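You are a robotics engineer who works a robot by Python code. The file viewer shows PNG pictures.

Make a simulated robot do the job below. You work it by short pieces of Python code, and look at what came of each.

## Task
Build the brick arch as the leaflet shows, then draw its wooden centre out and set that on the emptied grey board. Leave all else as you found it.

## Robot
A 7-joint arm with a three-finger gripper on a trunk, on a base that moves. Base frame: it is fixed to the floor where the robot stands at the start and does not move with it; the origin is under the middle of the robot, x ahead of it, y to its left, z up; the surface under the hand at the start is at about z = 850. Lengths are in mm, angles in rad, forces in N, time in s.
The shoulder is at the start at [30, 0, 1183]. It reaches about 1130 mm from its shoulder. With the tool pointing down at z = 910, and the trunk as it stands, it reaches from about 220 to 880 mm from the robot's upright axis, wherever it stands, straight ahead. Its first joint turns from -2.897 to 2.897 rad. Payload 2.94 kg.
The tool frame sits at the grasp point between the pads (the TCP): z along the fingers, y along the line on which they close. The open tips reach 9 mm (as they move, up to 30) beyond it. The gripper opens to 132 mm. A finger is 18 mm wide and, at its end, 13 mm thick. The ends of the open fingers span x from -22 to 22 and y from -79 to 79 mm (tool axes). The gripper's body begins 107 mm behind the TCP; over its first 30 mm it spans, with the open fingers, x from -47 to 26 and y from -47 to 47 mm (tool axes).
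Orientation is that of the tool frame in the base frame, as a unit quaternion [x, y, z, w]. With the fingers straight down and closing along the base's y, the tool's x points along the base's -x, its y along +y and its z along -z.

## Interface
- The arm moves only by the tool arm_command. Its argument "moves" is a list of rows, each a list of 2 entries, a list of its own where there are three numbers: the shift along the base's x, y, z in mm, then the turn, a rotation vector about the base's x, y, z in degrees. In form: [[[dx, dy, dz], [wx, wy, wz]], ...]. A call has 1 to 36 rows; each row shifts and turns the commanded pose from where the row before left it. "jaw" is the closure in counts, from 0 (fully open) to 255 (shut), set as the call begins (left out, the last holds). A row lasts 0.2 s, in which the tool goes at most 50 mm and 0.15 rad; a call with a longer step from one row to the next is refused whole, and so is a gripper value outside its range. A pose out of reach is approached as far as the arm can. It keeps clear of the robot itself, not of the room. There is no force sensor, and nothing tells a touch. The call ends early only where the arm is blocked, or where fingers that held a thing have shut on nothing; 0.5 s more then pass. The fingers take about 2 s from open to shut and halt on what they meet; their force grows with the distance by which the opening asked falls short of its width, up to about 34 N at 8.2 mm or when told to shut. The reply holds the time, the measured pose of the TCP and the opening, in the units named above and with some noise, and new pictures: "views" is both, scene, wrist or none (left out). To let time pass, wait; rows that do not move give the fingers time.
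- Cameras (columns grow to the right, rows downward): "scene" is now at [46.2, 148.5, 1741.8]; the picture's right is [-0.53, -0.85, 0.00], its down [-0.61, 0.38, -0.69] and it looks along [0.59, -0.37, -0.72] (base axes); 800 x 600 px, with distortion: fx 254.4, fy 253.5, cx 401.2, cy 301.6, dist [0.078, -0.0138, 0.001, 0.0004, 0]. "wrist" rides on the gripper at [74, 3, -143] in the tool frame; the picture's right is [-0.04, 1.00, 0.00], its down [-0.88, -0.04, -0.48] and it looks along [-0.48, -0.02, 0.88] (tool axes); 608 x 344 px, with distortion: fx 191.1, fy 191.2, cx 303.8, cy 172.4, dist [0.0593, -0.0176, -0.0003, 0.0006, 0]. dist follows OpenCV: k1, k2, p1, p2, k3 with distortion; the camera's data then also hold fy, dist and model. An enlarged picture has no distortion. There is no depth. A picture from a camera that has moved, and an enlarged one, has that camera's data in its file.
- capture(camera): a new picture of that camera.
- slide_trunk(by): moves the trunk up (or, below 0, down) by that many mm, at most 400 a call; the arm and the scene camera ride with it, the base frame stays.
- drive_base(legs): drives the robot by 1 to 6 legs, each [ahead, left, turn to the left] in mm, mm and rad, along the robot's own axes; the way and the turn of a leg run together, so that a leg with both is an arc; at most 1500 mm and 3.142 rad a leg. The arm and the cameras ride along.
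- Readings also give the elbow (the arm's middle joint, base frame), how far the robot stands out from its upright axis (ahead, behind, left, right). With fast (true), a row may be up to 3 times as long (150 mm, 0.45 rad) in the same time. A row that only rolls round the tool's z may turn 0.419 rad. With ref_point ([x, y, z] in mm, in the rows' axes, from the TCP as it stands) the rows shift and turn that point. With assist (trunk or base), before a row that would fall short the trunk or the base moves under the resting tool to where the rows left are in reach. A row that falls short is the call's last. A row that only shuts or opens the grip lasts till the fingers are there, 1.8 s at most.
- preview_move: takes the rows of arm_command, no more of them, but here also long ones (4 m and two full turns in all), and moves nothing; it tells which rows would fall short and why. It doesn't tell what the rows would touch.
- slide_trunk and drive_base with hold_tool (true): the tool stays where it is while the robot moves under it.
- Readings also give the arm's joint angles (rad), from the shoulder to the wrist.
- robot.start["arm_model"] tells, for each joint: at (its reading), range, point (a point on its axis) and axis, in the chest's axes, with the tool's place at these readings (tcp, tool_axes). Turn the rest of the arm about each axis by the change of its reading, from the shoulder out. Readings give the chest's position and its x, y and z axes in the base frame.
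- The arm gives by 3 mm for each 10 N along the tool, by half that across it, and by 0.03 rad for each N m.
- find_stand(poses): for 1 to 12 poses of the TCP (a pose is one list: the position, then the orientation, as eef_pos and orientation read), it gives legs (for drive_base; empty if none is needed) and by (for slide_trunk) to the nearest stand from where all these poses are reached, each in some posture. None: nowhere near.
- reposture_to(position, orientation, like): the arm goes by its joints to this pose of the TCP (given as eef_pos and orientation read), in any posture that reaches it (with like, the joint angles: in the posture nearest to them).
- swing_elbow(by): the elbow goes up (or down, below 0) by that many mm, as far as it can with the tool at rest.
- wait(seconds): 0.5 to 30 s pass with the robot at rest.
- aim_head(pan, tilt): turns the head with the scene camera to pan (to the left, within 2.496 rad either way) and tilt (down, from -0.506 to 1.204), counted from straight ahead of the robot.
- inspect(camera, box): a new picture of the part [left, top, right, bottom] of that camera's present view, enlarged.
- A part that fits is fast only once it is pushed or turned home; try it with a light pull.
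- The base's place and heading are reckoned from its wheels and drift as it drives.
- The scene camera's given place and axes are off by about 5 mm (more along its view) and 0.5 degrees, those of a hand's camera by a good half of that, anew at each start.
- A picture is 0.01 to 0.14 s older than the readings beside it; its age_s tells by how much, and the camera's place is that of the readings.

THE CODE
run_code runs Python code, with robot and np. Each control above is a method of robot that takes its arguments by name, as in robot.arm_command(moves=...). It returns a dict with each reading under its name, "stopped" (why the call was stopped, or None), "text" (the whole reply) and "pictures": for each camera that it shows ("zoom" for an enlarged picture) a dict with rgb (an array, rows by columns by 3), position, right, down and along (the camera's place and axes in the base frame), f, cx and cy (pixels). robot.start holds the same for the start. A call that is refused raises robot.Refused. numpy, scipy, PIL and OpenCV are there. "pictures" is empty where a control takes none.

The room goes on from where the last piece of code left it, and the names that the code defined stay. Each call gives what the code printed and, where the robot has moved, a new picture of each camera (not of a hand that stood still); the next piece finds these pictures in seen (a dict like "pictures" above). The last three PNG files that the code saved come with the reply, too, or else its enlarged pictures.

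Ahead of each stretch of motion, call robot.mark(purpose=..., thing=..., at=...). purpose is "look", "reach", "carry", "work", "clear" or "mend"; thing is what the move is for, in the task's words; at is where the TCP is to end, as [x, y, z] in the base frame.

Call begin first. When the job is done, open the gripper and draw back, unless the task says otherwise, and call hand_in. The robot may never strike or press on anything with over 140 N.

Request:
begin()

```text
The code runs in /workdir/runs/start0.
t: 0.0
eef_pos: [493.0, 71.1, 1126.2]
orientation: [0.0, 1.0, 0.0, -0.001]
width: 132.1
joint angles: [-0.154, -0.04, 0.375, 1.855, 0.0, 0.948, 0.154]
elbow: [134.1, 16.2, 1604.0]
trunk travel left (down, up): [-247.0, 293.0]
robot x, y, heading: [1.4, -1.0, 0.002]
stands out: [549.0, 270.0, 274.0, 270.0]
chest position: [4.1, 1.2, 1182.1]
chest axes: [[1.0, 0.0, -0.0034], [0.0, 1.0, -0.0014], [0.0034, 0.0014, 1.0]]
head pan, tilt: [-0.559, 0.806]
at 0 s; pictures: scene, wrist
```

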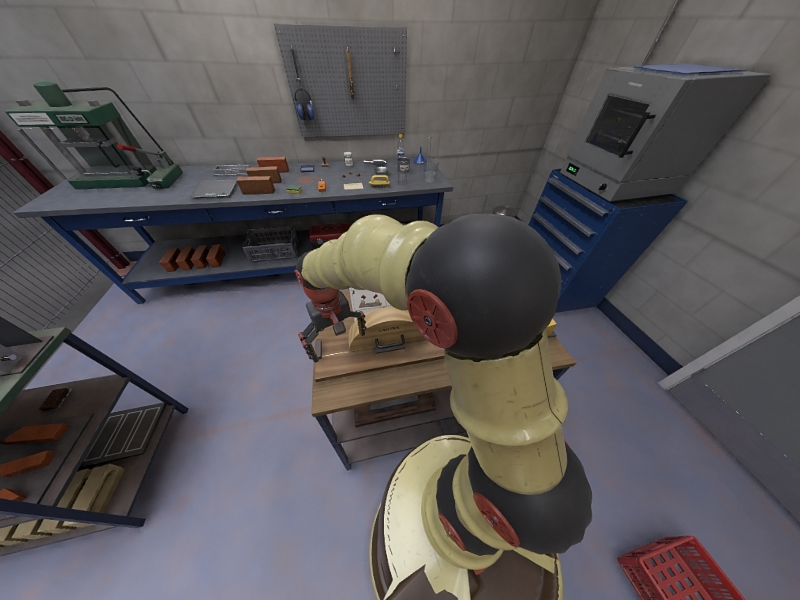

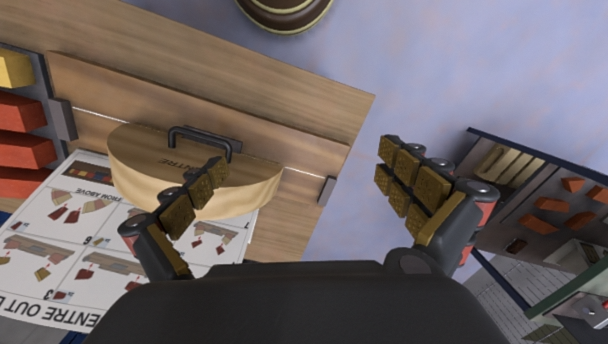

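```python
from PIL import Image
import cv2
print(robot.start.keys())
print(robot.start['text'])
print(robot.start['arm_model'])
for k,p in robot.start['pictures'].items():
    print(k,{a:b for a,b in p.items() if a!='rgb'})
r=robot.inspect(camera='wrist',box=[0,130,280,344])
Image.fromarray(r['pictures']['zoom']['rgb']).rotate(180).save('a.png')
r=robot.inspect(camera='scene',box=[290,260,470,430])
Image.fromarray(r['pictures']['zoom']['rgb']).save('b.png')
r=robot.inspect(camera='wrist',box=[0,0,360,220])
Image.fromarray(r['pictures']['zoom']['rgb']).save('c.png')
print({a:b for a,b in r['pictures']['zoom'].items() if a!='rgb'})
```

```text
dict_keys(['stopped', 'text', 't', 'eef_pos', 'orientation', 'width', 'joint angles', 'elbow', 'trunk travel left (down, up)', 'robot x, y, heading', 'stands out', 'chest position', 'chest axes', 'head pan, tilt', 'pictures', 'arm_model'])
t: 0.0
eef_pos: [493.0, 71.1, 1126.2]
orientation: [0.0, 1.0, 0.0, -0.001]
width: 132.1
joint angles: [-0.154, -0.04, 0.375, 1.855, 0.0, 0.948, 0.154]
elbow: [134.1, 16.2, 1604.0]
trunk travel left (down, up): [-247.0, 293.0]
robot x, y, heading: [1.4, -1.0, 0.002]
stands out: [549.0, 270.0, 274.0, 270.0]
chest position: [4.1, 1.2, 1182.1]
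chest axes: [[1.0, 0.0, -0.0034], [0.0, 1.0, -0.0014], [0.0034, 0.0014, 1.0]]
head pan, tilt: [-0.559, 0.806]
{'at': [-0.15307, -0.03927, 0.37594, 1.85546, 0.0, 0.94702, 0.15307], 'range': [[-2.86234, 2.86234], [-1.46608, 2.05949], [-0.45379, 1.65806], [0.03491, 2.56563], [-2.86234, 2.86234], [-2.00713, 2.00713], [-3.00197, 3.00197]], 'point': [[26.6, -1.4, -176.8], [26.0, -1.6, 1.2], [16.5, -3.3, 224.6], [127.6, 13.7, 422.3], [257.9, 33.8, 379.6], [484.0, 68.8, 217.0], [484.4, 69.0, 147.0]], 'axis': [[0.0034, 0.0014, -1.0], [-0.1524, 0.9883, 0.0008], [-0.1524, 0.9883, 0.0008], [-0.1524, 0.9883, 0.0008], [0.8055, 0.1247, -0.5793], [-0.1525, 0.9883, 0.0008], [0.0058, 0.0017, -1.0]], 'slides': [False, False, False, False, False, False, False], 'tcp': [485.5, 69.3, -51.0], 'tool_axes': [[-1.0, 0.0, -0.0058], [0.0, 1.0, 0.0017], [0.0058, 0.0017, -1.0]]}
scene {'position': array([  46.2,  148.5, 1741.8]), 'right': array([-0.5294, -0.8484,  0.003 ]), 'down': array([-0.6144,  0.3809, -0.691 ]), 'along': array([ 0.5851, -0.3676, -0.7229]), 'f': 254.4, 'cx': 401.2, 'cy': 301.6, 'fy': 253.5, 'dist': array([ 0.078 , -0.0138,  0.001 ,  0.0004,  0.    ]), 'model': 'radial', 'age_s': 0.049}
wrist {'position': array([ 418.8,   75.2, 1269.9]), 'right': array([ 0.043 ,  0.9991, -0.0017]), 'down': array([ 0.8796, -0.0371,  0.4743]), 'along': array([ 0.4737, -0.0219, -0.8804]), 'f': 191.1, 'cx': 303.8, 'cy': 172.4, 'fy': 191.2, 'dist': array([ 0.0593, -0.0176, -0.0003,  0.0006,  0.    ]), 'model': 'radial', 'age_s': 0.028}
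{'position': array([ 418.8,   75.2, 1269.9]), 'right': array([ 0.043 ,  0.9991, -0.0017]), 'down': array([ 0.8796, -0.0371,  0.4743]), 'along': array([ 0.4737, -0.0219, -0.8804]), 'f': 301.3, 'cx': 484.7, 'cy': 271.1, 'age_s': 0.028}
at 0 s; pictures: a.png, b.png, c.png
```

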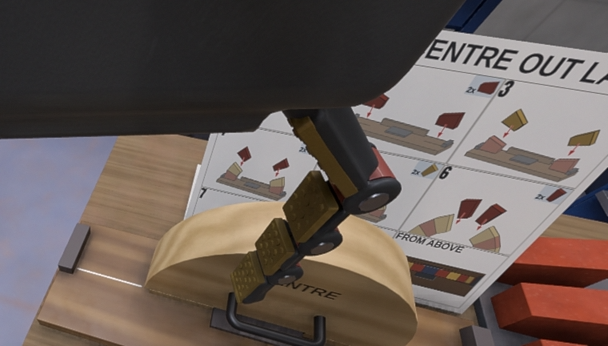

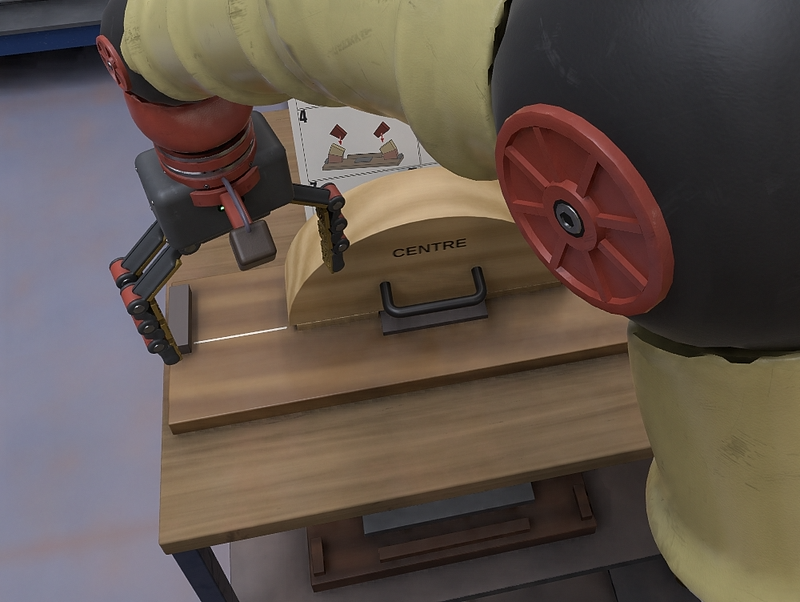

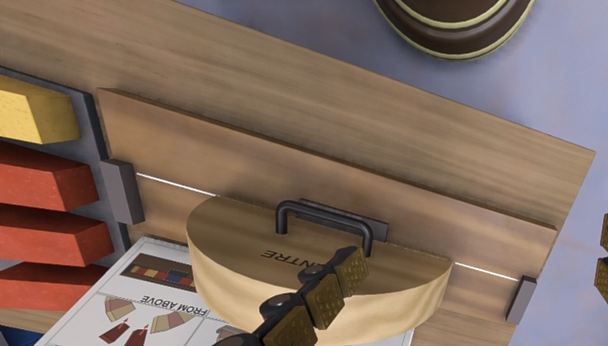

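```python
from scipy.spatial.transform import Rotation as Rot
np.set_printoptions(precision=1,suppress=True)
def ray(p,u,v):
    fx=p['f'];fy=p.get('fy',fx)
    if 'dist' in p and p['dist'] is not None:
        K=np.array([[fx,0,p['cx']],[0,fy,p['cy']],[0,0,1.]])
        q=cv2.undistortPointsIter(np.array([[[u,v]]],float),K,np.array(p['dist'],float),None,None,(3,100,1e-9))[0,0]
    else: q=np.array([(u-p['cx'])/fx,(v-p['cy'])/fy])
    d=q[0]*np.array(p['right'])+q[1]*np.array(p['down'])+np.array(p['along'])
    return np.array(p['position'],float),d/np.linalg.norm(d)
def onz(p,u,v,z):
    o,d=ray(p,u,v);return o+d*(z-o[2])/d[2]
def proj(p,X):
    X=np.atleast_2d(np.array(X,float))-p['position']
    c=np.stack([X@p['right'],X@p['down'],X@p['along']],1)
    x=c[:,0]/c[:,2];y=c[:,1]/c[:,2]
    if 'dist' in p and p['dist'] is not None:
        k1,k2,p1,p2,k3=p['dist'];r2=x*x+y*y;s=1+k1*r2+k2*r2**2+k3*r2**3
        x,y=x*s+2*p1*x*y+p2*(r2+2*x*x),y*s+p1*(r2+2*y*y)+2*p2*x*y
    return np.stack([p['f']*x+p['cx'],p.get('fy',p['f'])*y+p['cy']],1)
def tri(*obs):
    A=np.zeros((3,3));b=np.zeros(3);rs=[]
    for p,u,v in obs:
        o,d=ray(p,u,v);M=np.eye(3)-np.outer(d,d);A+=M;b+=M@o;rs.append((o,M))
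    X=np.linalg.solve(A,b)
    return X,[round(float(np.linalg.norm(M@(X-o))),1) for o,M in rs]
def zoom(cam,box,name=None):
    p=robot.inspect(camera=cam,box=[int(b) for b in box])['pictures']['zoom']
    if name: Image.fromarray(p['rgb']).save(name)
    return p
S0=robot.start['pictures']['scene'];W0=robot.start['pictures']['wrist']
zs=zoom('scene',[290,260,470,430]);zw=zoom('wrist',[0,0,360,220])
print('table corner',tri((zs,160,545),(zw,595,152)))
print('plank corner',tri((zs,169,425),(zw,557,229)))
print('line L outer',tri((zs,194,343),(zw,519,280)))
print('line L inner',tri((zs,286,328),(zw,455,263)))
print('handle L',tri((zs,385,284),(zw,366,253)))
print('handle R',tri((zs,476,269),(zw,282,231)))
for uv in [(595,152),(170,0)]: print(onz(zw,*uv,850))
for uv in [(312,414),(576,362)]: print(onz(S0,*uv,850))
for uv in [(557,229),(96,88),(519,280),(138,174)]: print(onz(zw,*uv,868))
z1=zoom('wrist',[0,20,110,220],'a.png')
z2=zoom('wrist',[0,170,160,344]);Image.fromarray(z2['rgb']).rotate(180).resize((1216,688),Image.LANCZOS).save('b.png')
z2=zoom('wrist',[110,190,270,290]);Image.fromarray(z2['rgb']).rotate(180).resize((1216,688),Image.LANCZOS).save('c.png')
```

```text
table corner (array([478.3, 222. , 848.7]), [6.2, 6.2])
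plank corner (array([572.9, 172.6, 879.4]), [6.9, 6.9])
line L outer (array([649.2, 119.4, 883. ]), [5.6, 5.6])
line L inner (array([588.2,  33.4, 930.3]), [3.6, 3.6])
handle L (array([553.7, -63.1, 970.9]), [2.5, 2.5])
handle R (array([ 531.6, -159.7,  952.2]), [2.7, 2.7])
[474.5 216.1 850. ]
[ 302.1 -256.8  850. ]
[482.4 225.4 850. ]
[ 140.6 -706.   850. ]
[572.  169.8 868. ]
[ 378.7 -368.7  868. ]
[652.8 117.3 868. ]
[ 473.7 -376.7  868. ]
at 0 s; pictures: a.png, b.png, c.png
```

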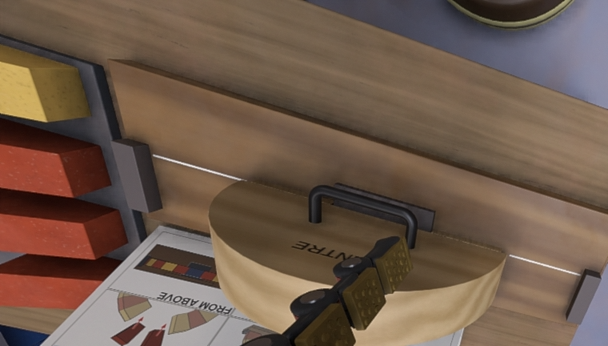

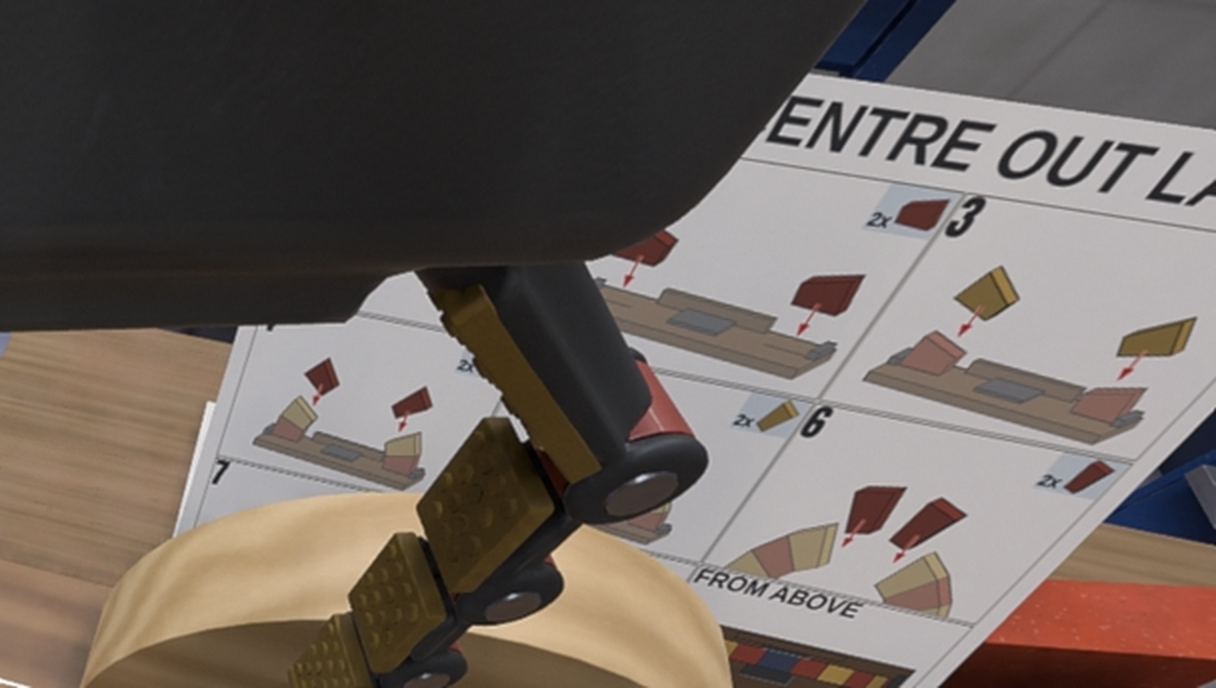

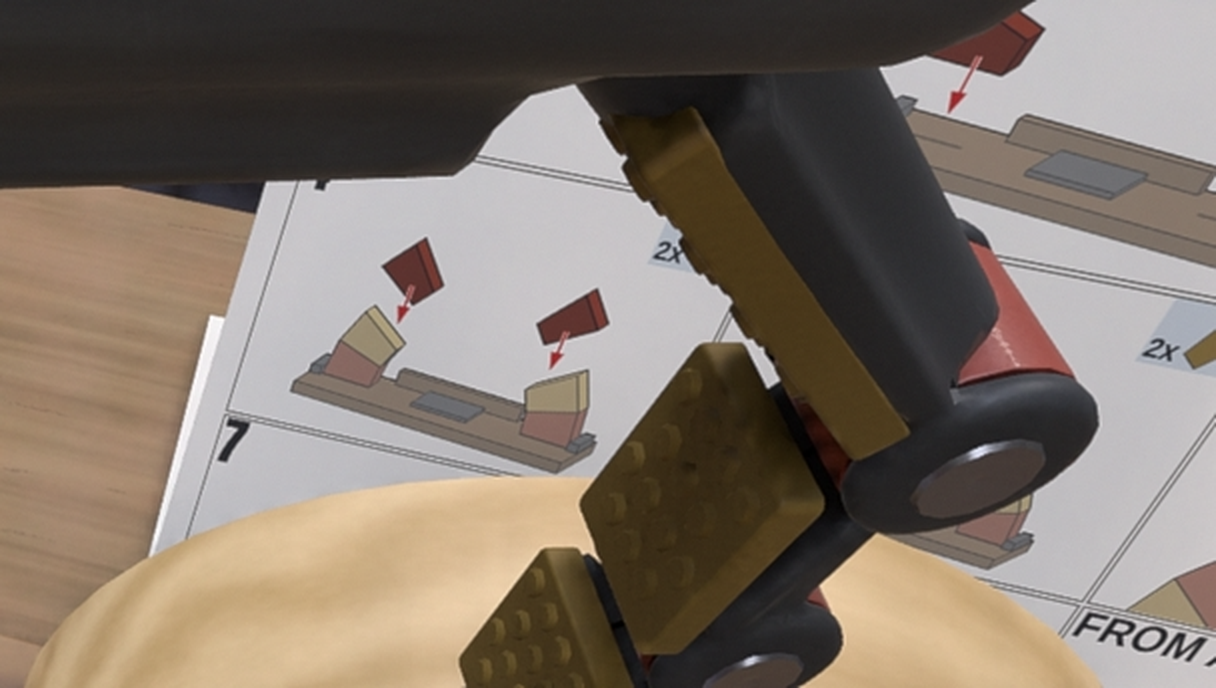

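```python
from scipy.spatial.transform import Slerp
TH=np.radians(-20.0)
def setframe(th):
    global TH,A,B,Z,RT
    TH=th;A=np.array([np.cos(th),np.sin(th),0]);B=np.array([-np.sin(th),np.cos(th),0]);Z=np.array([0,0,1.]);RT=np.stack([A,B,Z],1)
setframe(TH)
def W(a,b=None,z=None):
    if b is None: return np.array(a,float)@RT.T
    return a*A+b*B+z*Z
def T(X): return np.array(X,float)@RT
RDOWN=Rot.from_quat([0,1,0,0])
def Ryaw(deg): return Rot.from_euler('z',TH+np.radians(deg))*RDOWN
last=robot.start
cmd=[np.array(last['eef_pos'],float),Rot.from_quat(last['orientation'])]
def rows_for(wps,start=None,step=40,astep=0.12):
    p,R=start or cmd;rows=[]
    for w in wps:
        q,S=np.array(w[0],float),w[1] if w[1] is not None else R
        st=w[2] if len(w)>2 else step
        rv=(S*R.inv()).as_rotvec()
        n=max(1,int(np.ceil(max(np.linalg.norm(q-p)/st,np.linalg.norm(rv)/astep)-1e-6)))
        rows+=[[list(map(float,(q-p)/n)),list(map(float,np.degrees(rv)/n))]]*n
        p,R=q,S
    return rows,(p,R)
def show(r):
    e=np.array(r['eef_pos']);dR=(Rot.from_quat(r['orientation'])*cmd[1].inv()).as_rotvec()
    print('t',r['t'],'T',T(e),'err',T(e-cmd[0]),'rerr',T(np.degrees(dR)),'w',r['width'],'stop',r['stopped'],'q',r['joint angles'],'trunk',r['trunk travel left (down, up)'])
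def go(wps,jaw=None,views=None,step=40,astep=0.12,**kw):
    global last
    rows,end=rows_for(wps,step=step,astep=astep)
    for i in range(0,len(rows),36):
        k=dict(kw)
        if jaw is not None and i==0:k['jaw']=int(jaw)
        if views and i+36>=len(rows):k['views']=views
        r=robot.arm_command(moves=rows[i:i+36],**k);last=r
        if r['stopped']:
            print('STOPPED',r['text']);cmd[:]=[np.array(r['eef_pos'],float),Rot.from_quat(r['orientation'])];return r
    cmd[:]=list(end);show(r);return r
tgt=W(500,-370,1130)
robot.mark(purpose='reach',thing='bricks on the grey board',at=tgt.tolist())
r=go([(tgt,Ryaw(0))],step=45)
```

```text
t 4.0 T [ 499.8 -372.  1132.1] err [-0.2 -2.   2.1] rerr [-0.2 -0.2 -0.3] w 132.1 stop None q [1.033, 0.269, 0.312, 1.484, 0.0, 1.068, -0.681] trunk [-247.0, 293.0]
at 4 s; pictures: scene, wrist
```

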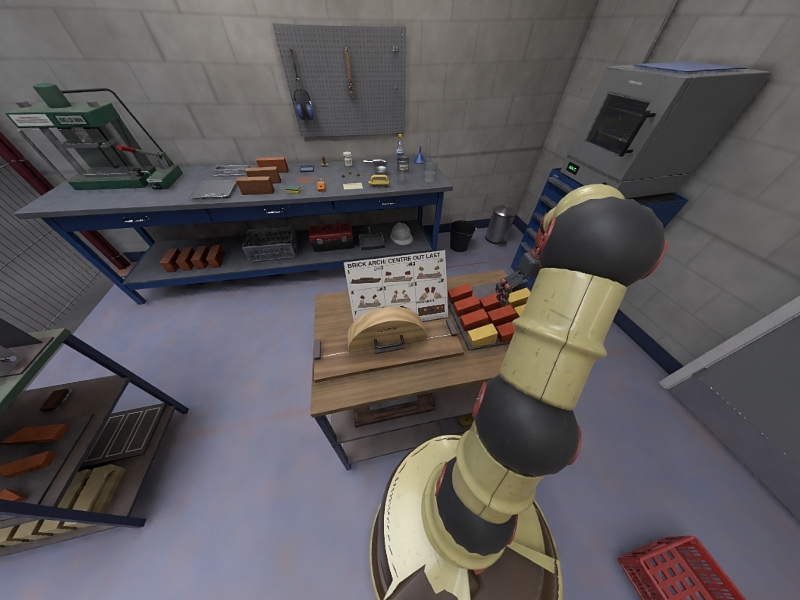

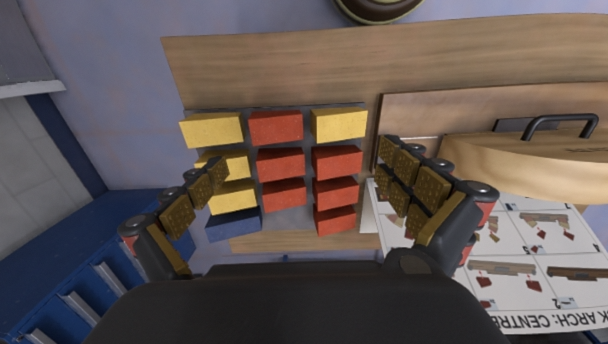

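```python
S1=seen['scene'];W1=seen['wrist']
l1=zoom('scene',[340,245,455,330]);Image.fromarray(l1['rgb']).resize((1600,1200),Image.LANCZOS).save('a.png')
s1b=zoom('scene',[425,265,545,355]);Image.fromarray(s1b['rgb']).resize((1600,1200),Image.LANCZOS).save('b.png')
w1b=zoom('wrist',[160,95,400,245]);Image.fromarray(w1b['rgb']).resize((1824,1032),Image.LANCZOS).save('c.png')
print(l1['rgb'].shape,w1b['rgb'].shape,l1['f'],w1b['f'])
```

```text
(602, 800, 3) (346, 608, 3) 1777.0 444.7
at 4 s; pictures: a.png, b.png, c.png
```

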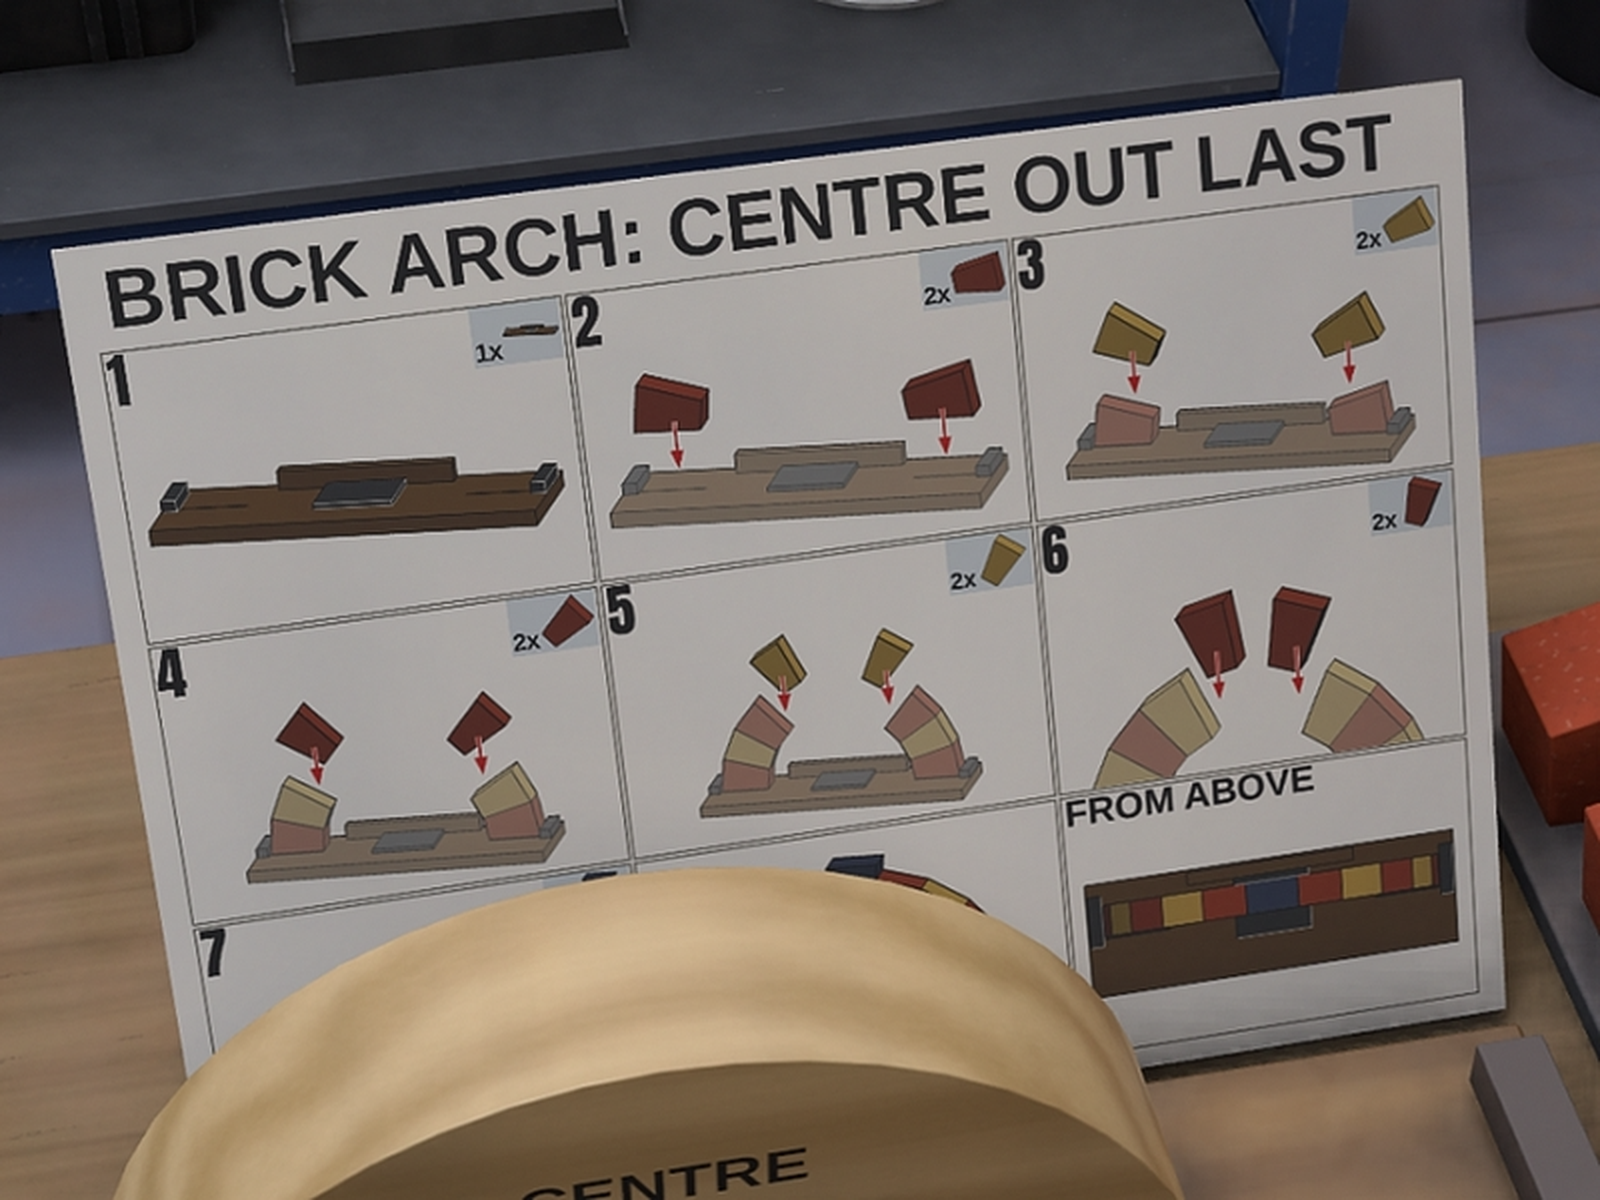

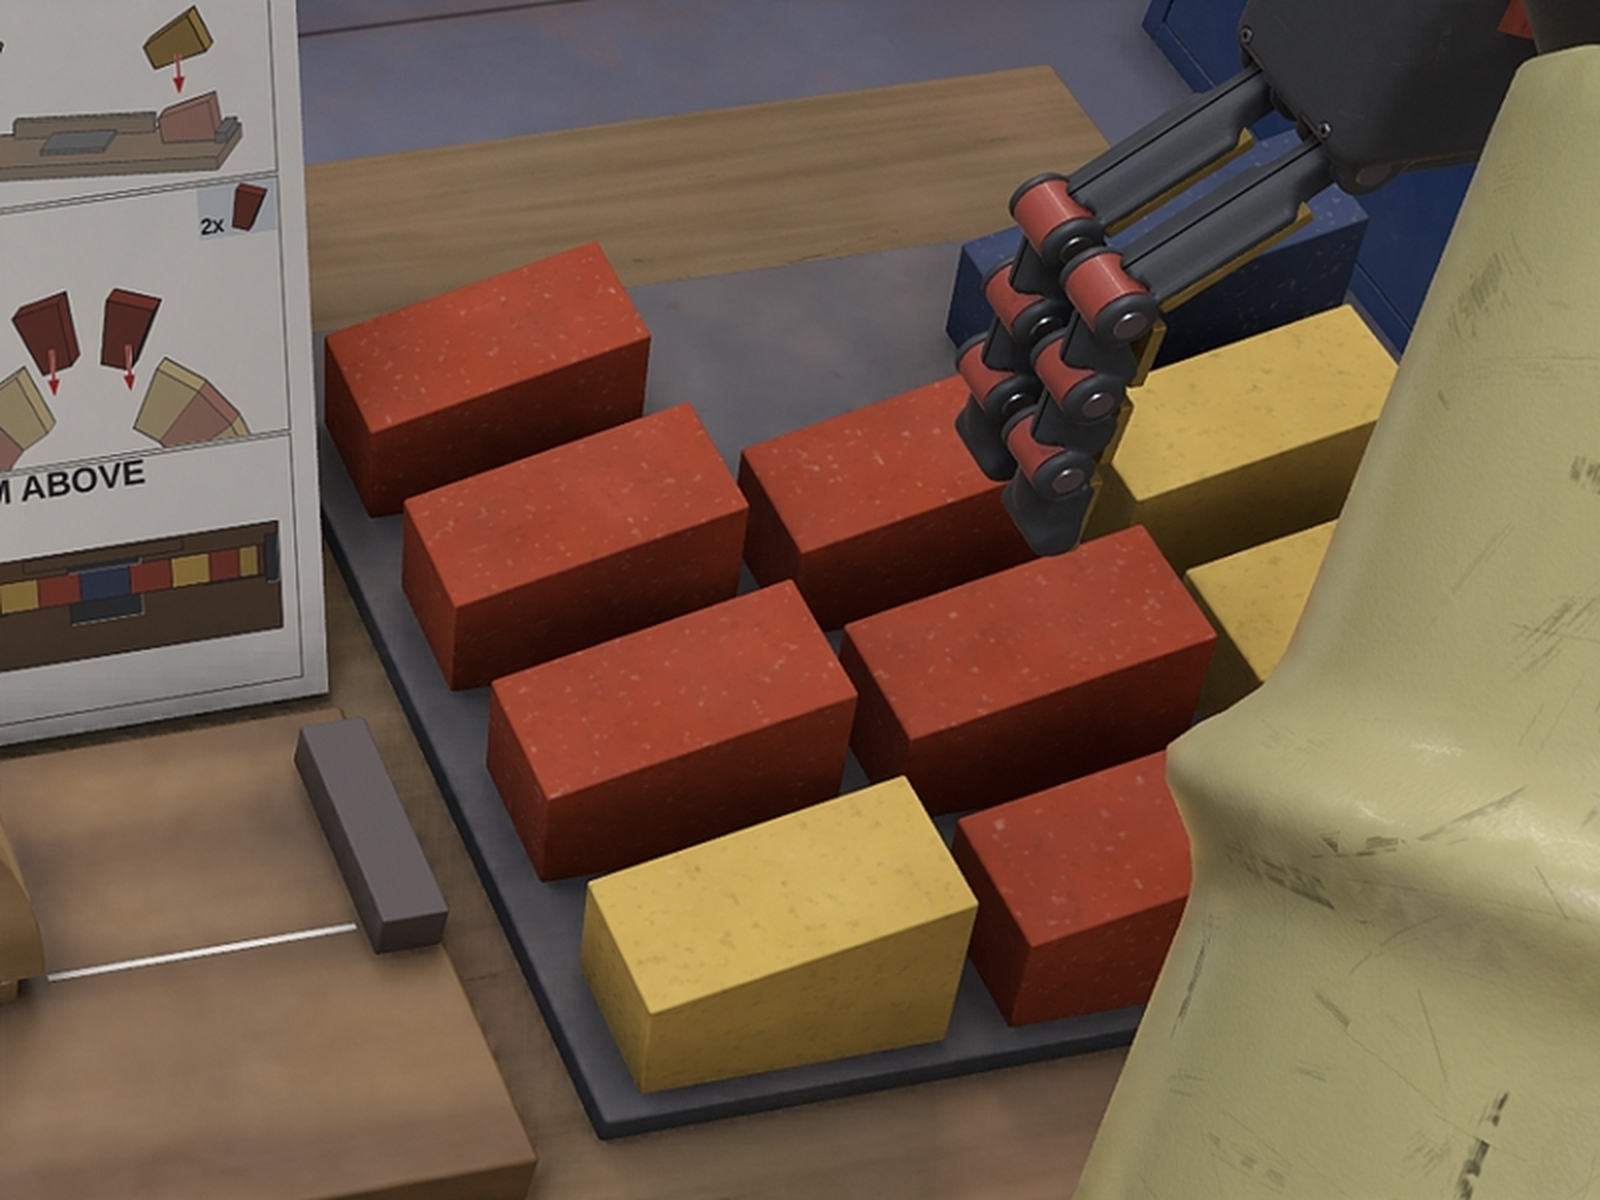

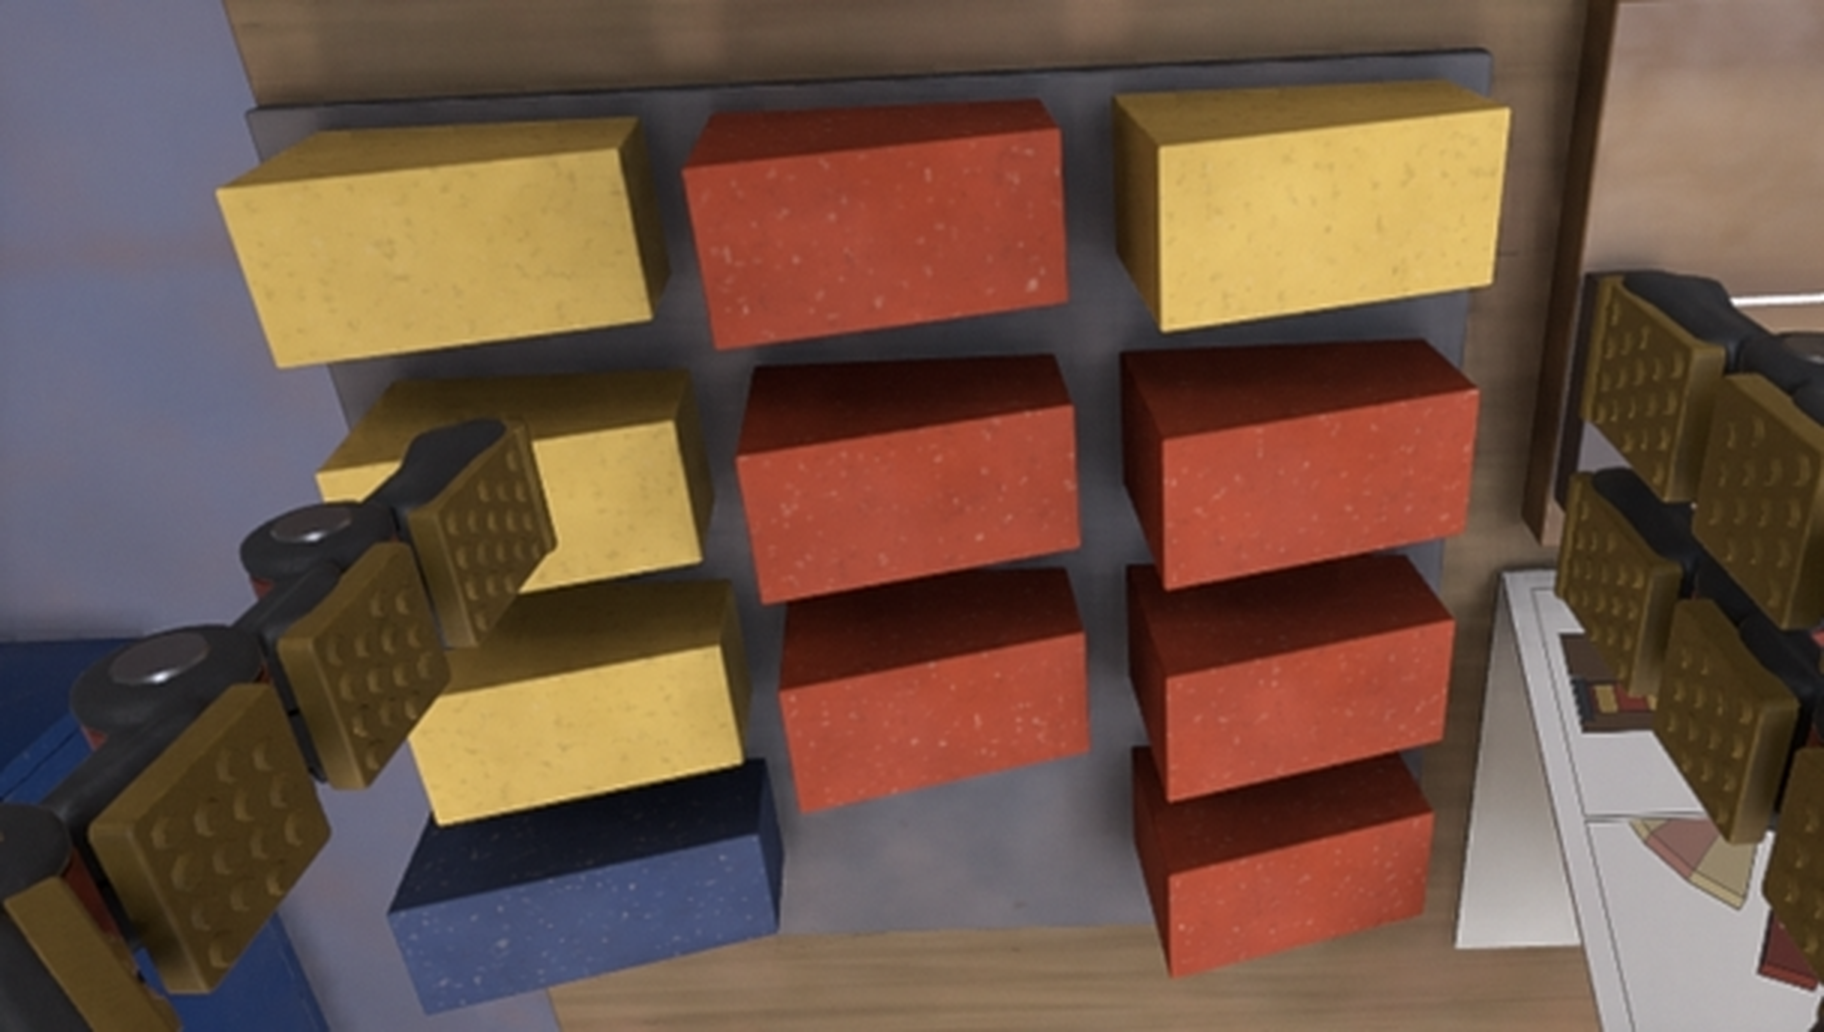

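```python
def up(p,s,name,grid=0):
    im=Image.fromarray(p['rgb']);im=im.resize((int(im.width*s),int(im.height*s)),Image.LANCZOS)
    q=dict(p);q['f']=p['f']*s;q['cx']=(p['cx']+.5)*s-.5;q['cy']=(p['cy']+.5)*s-.5
    if 'fy' in p:q['fy']=p['fy']*s
    q['rgb']=np.array(im)
    if name: im.save(name)
    return q
U=up(w1b,3,None);Us=up(s1b,2,None)
def wv(u,v):return (U,u,v*1038/1032)
def sv(u,v):return (Us,u,v*1204/1200)
pairs={'Y front-bottom narrow':(wv(1450,81),sv(640,1093)),'Y front-bottom wide':(wv(1114,95),sv(945,1040)),'Y ft narrow':(wv(1509,107),sv(651,1013)),'Y ft wide':(wv(1160,146),sv(978,903)),'Y bt narrow':(wv(1492,283),sv(589,883)),'Y bt wide':(wv(1163,331),sv(904,775)),
'R4 bt wide':(wv(1172,976),sv(597,241)),'R4 bt narrow':(wv(1423,913),sv(326,338)),'R4 ft narrow':(wv(1432,811),sv(372,433)),'R4 ft wide':(wv(1171,876),sv(651,336)),'board corner':(wv(1491,54),sv(603,1122))}
for k,(a,b) in pairs.items():
    X,e=tri(a,b);print(k,T(X),e)
c1=up(zoom('scene',[340,295,440,365]),2,'a.png')
c2=up(zoom('wrist',[370,80,608,215]),3,'b.png')
c3=up(zoom('scene',[305,290,475,400]),2,'c.png')
```

```text
Y front-bottom narrow [ 505.6 -256.7  854.8] [3.6, 3.6]
Y front-bottom wide [ 505.  -358.4  853.9] [3.7, 3.7]
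Y ft narrow [ 505.6 -251.1  898.4] [4.1, 4.1]
Y ft wide [ 505.2 -348.4  927.1] [4.1, 4.1]
Y bt narrow [ 555.6 -251.1  898.3] [3.4, 3.4]
Y bt wide [ 556.1 -348.8  925.5] [3.6, 3.6]
R4 bt wide [ 809.3 -350.5  922.6] [2.1, 2.1]
R4 bt narrow [ 807.5 -252.   896.3] [1.8, 1.8]
R4 ft narrow [ 758.3 -252.2  895.4] [2.6, 2.6]
R4 ft wide [ 759.3 -350.2  922.7] [1.9, 1.9]
board corner [ 499.7 -243.5  850.8] [4.4, 4.4]
at 4 s; pictures: a.png, b.png, c.png
```

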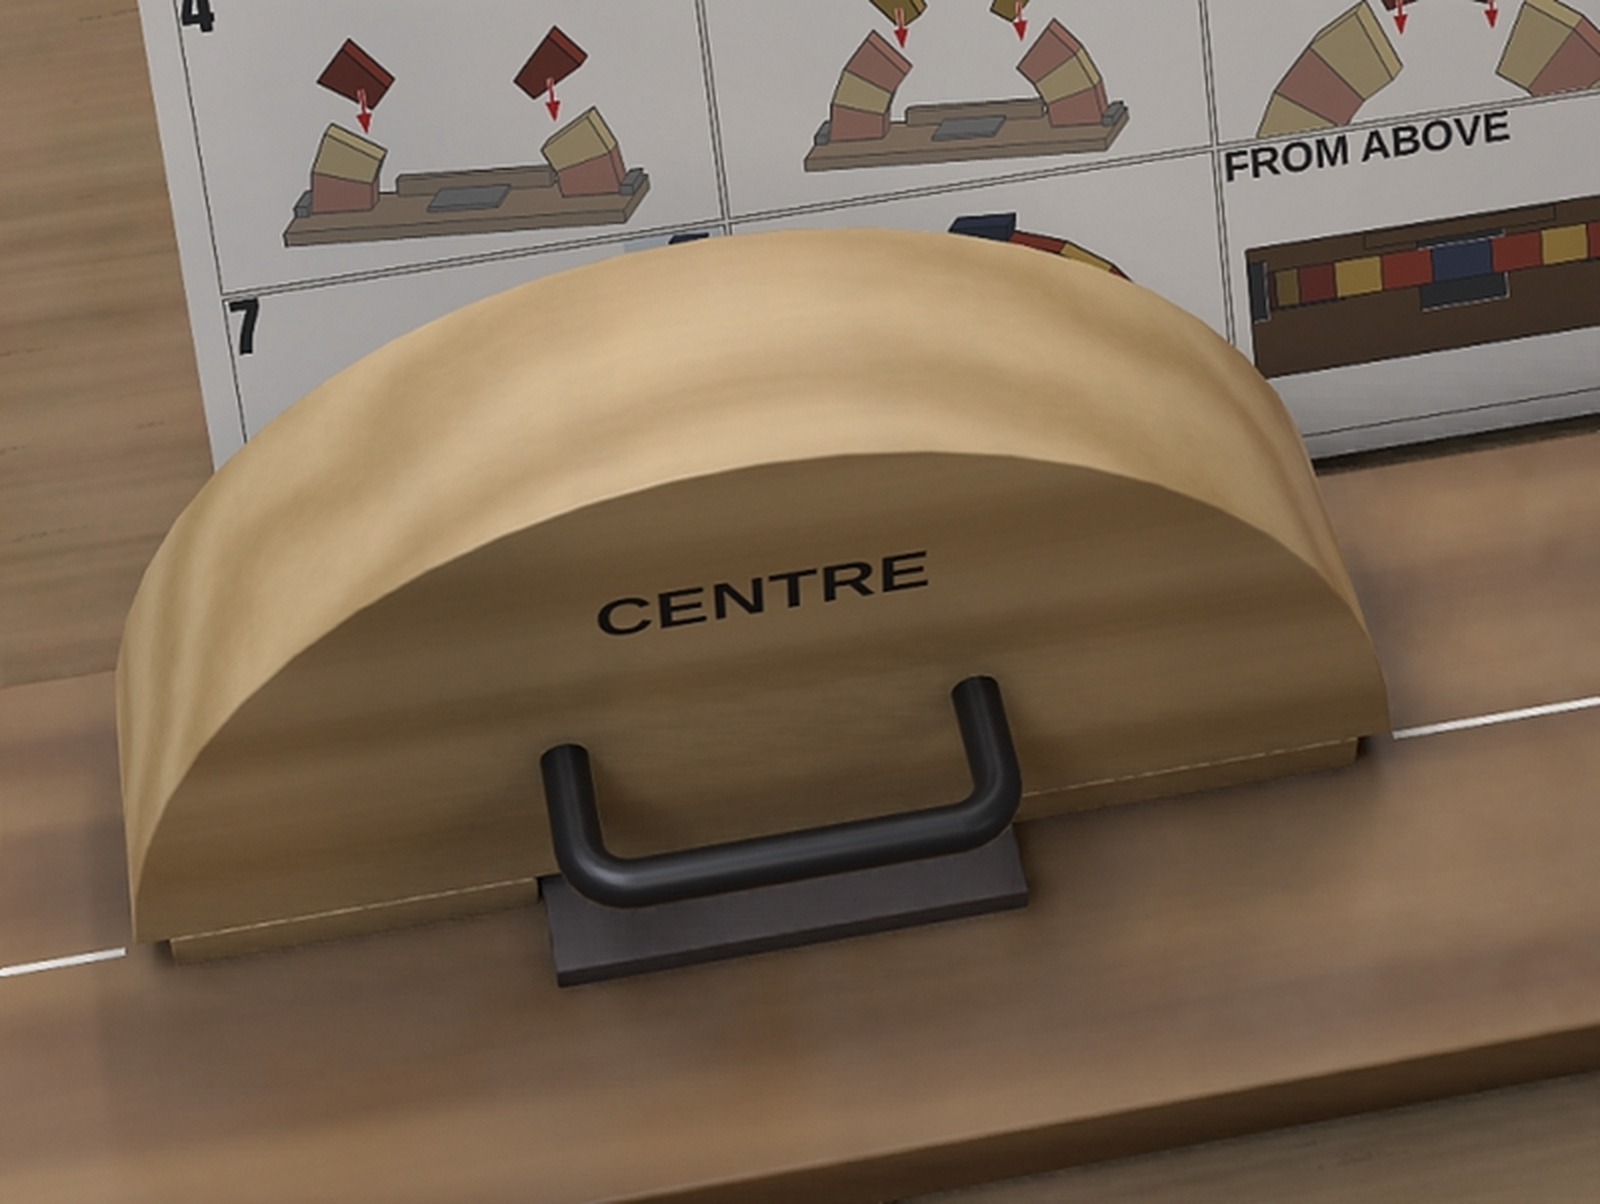

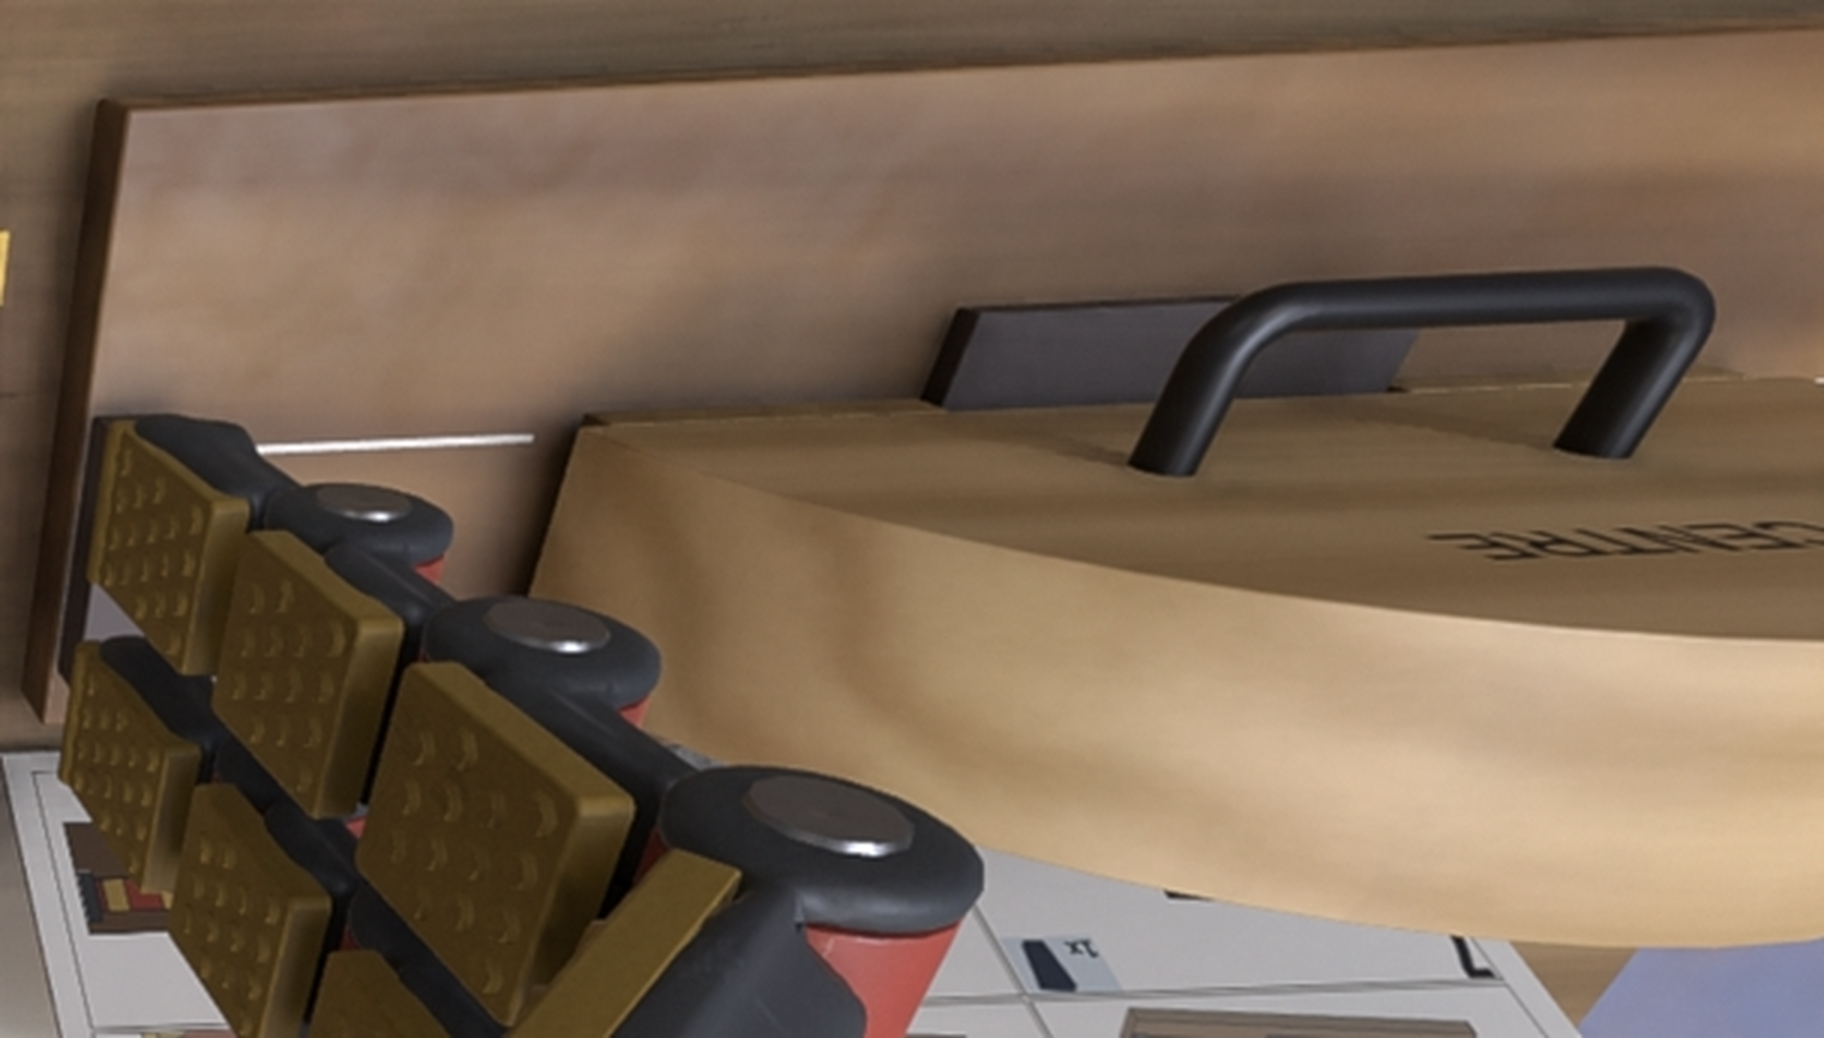

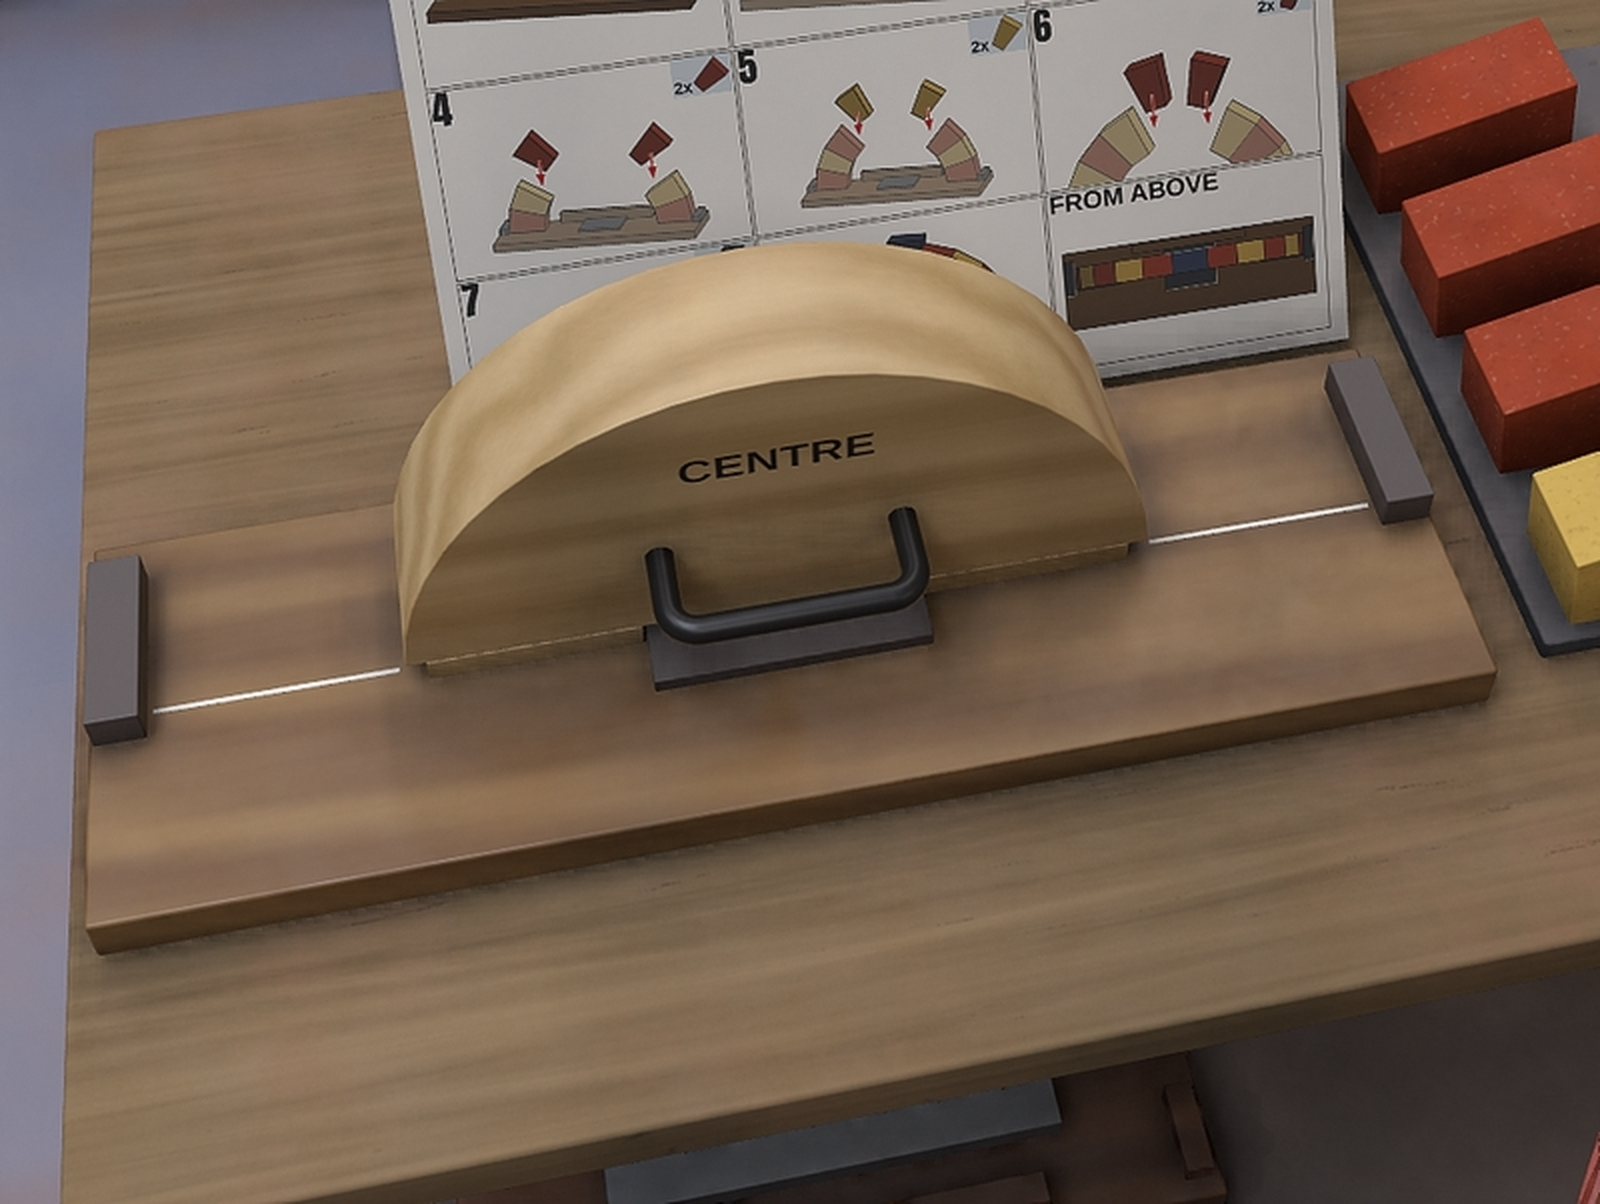

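```python
ZW=up(zw,3,'a.png')
c4=up(zoom('scene',[415,298,449,322]),2,'b.png')
c5=up(zoom('wrist',[400,175,608,344]),3,None);Image.fromarray(c5['rgb']).rotate(180).save('c.png')
```

```text
at 4 s; pictures: a.png, b.png, c.png
```

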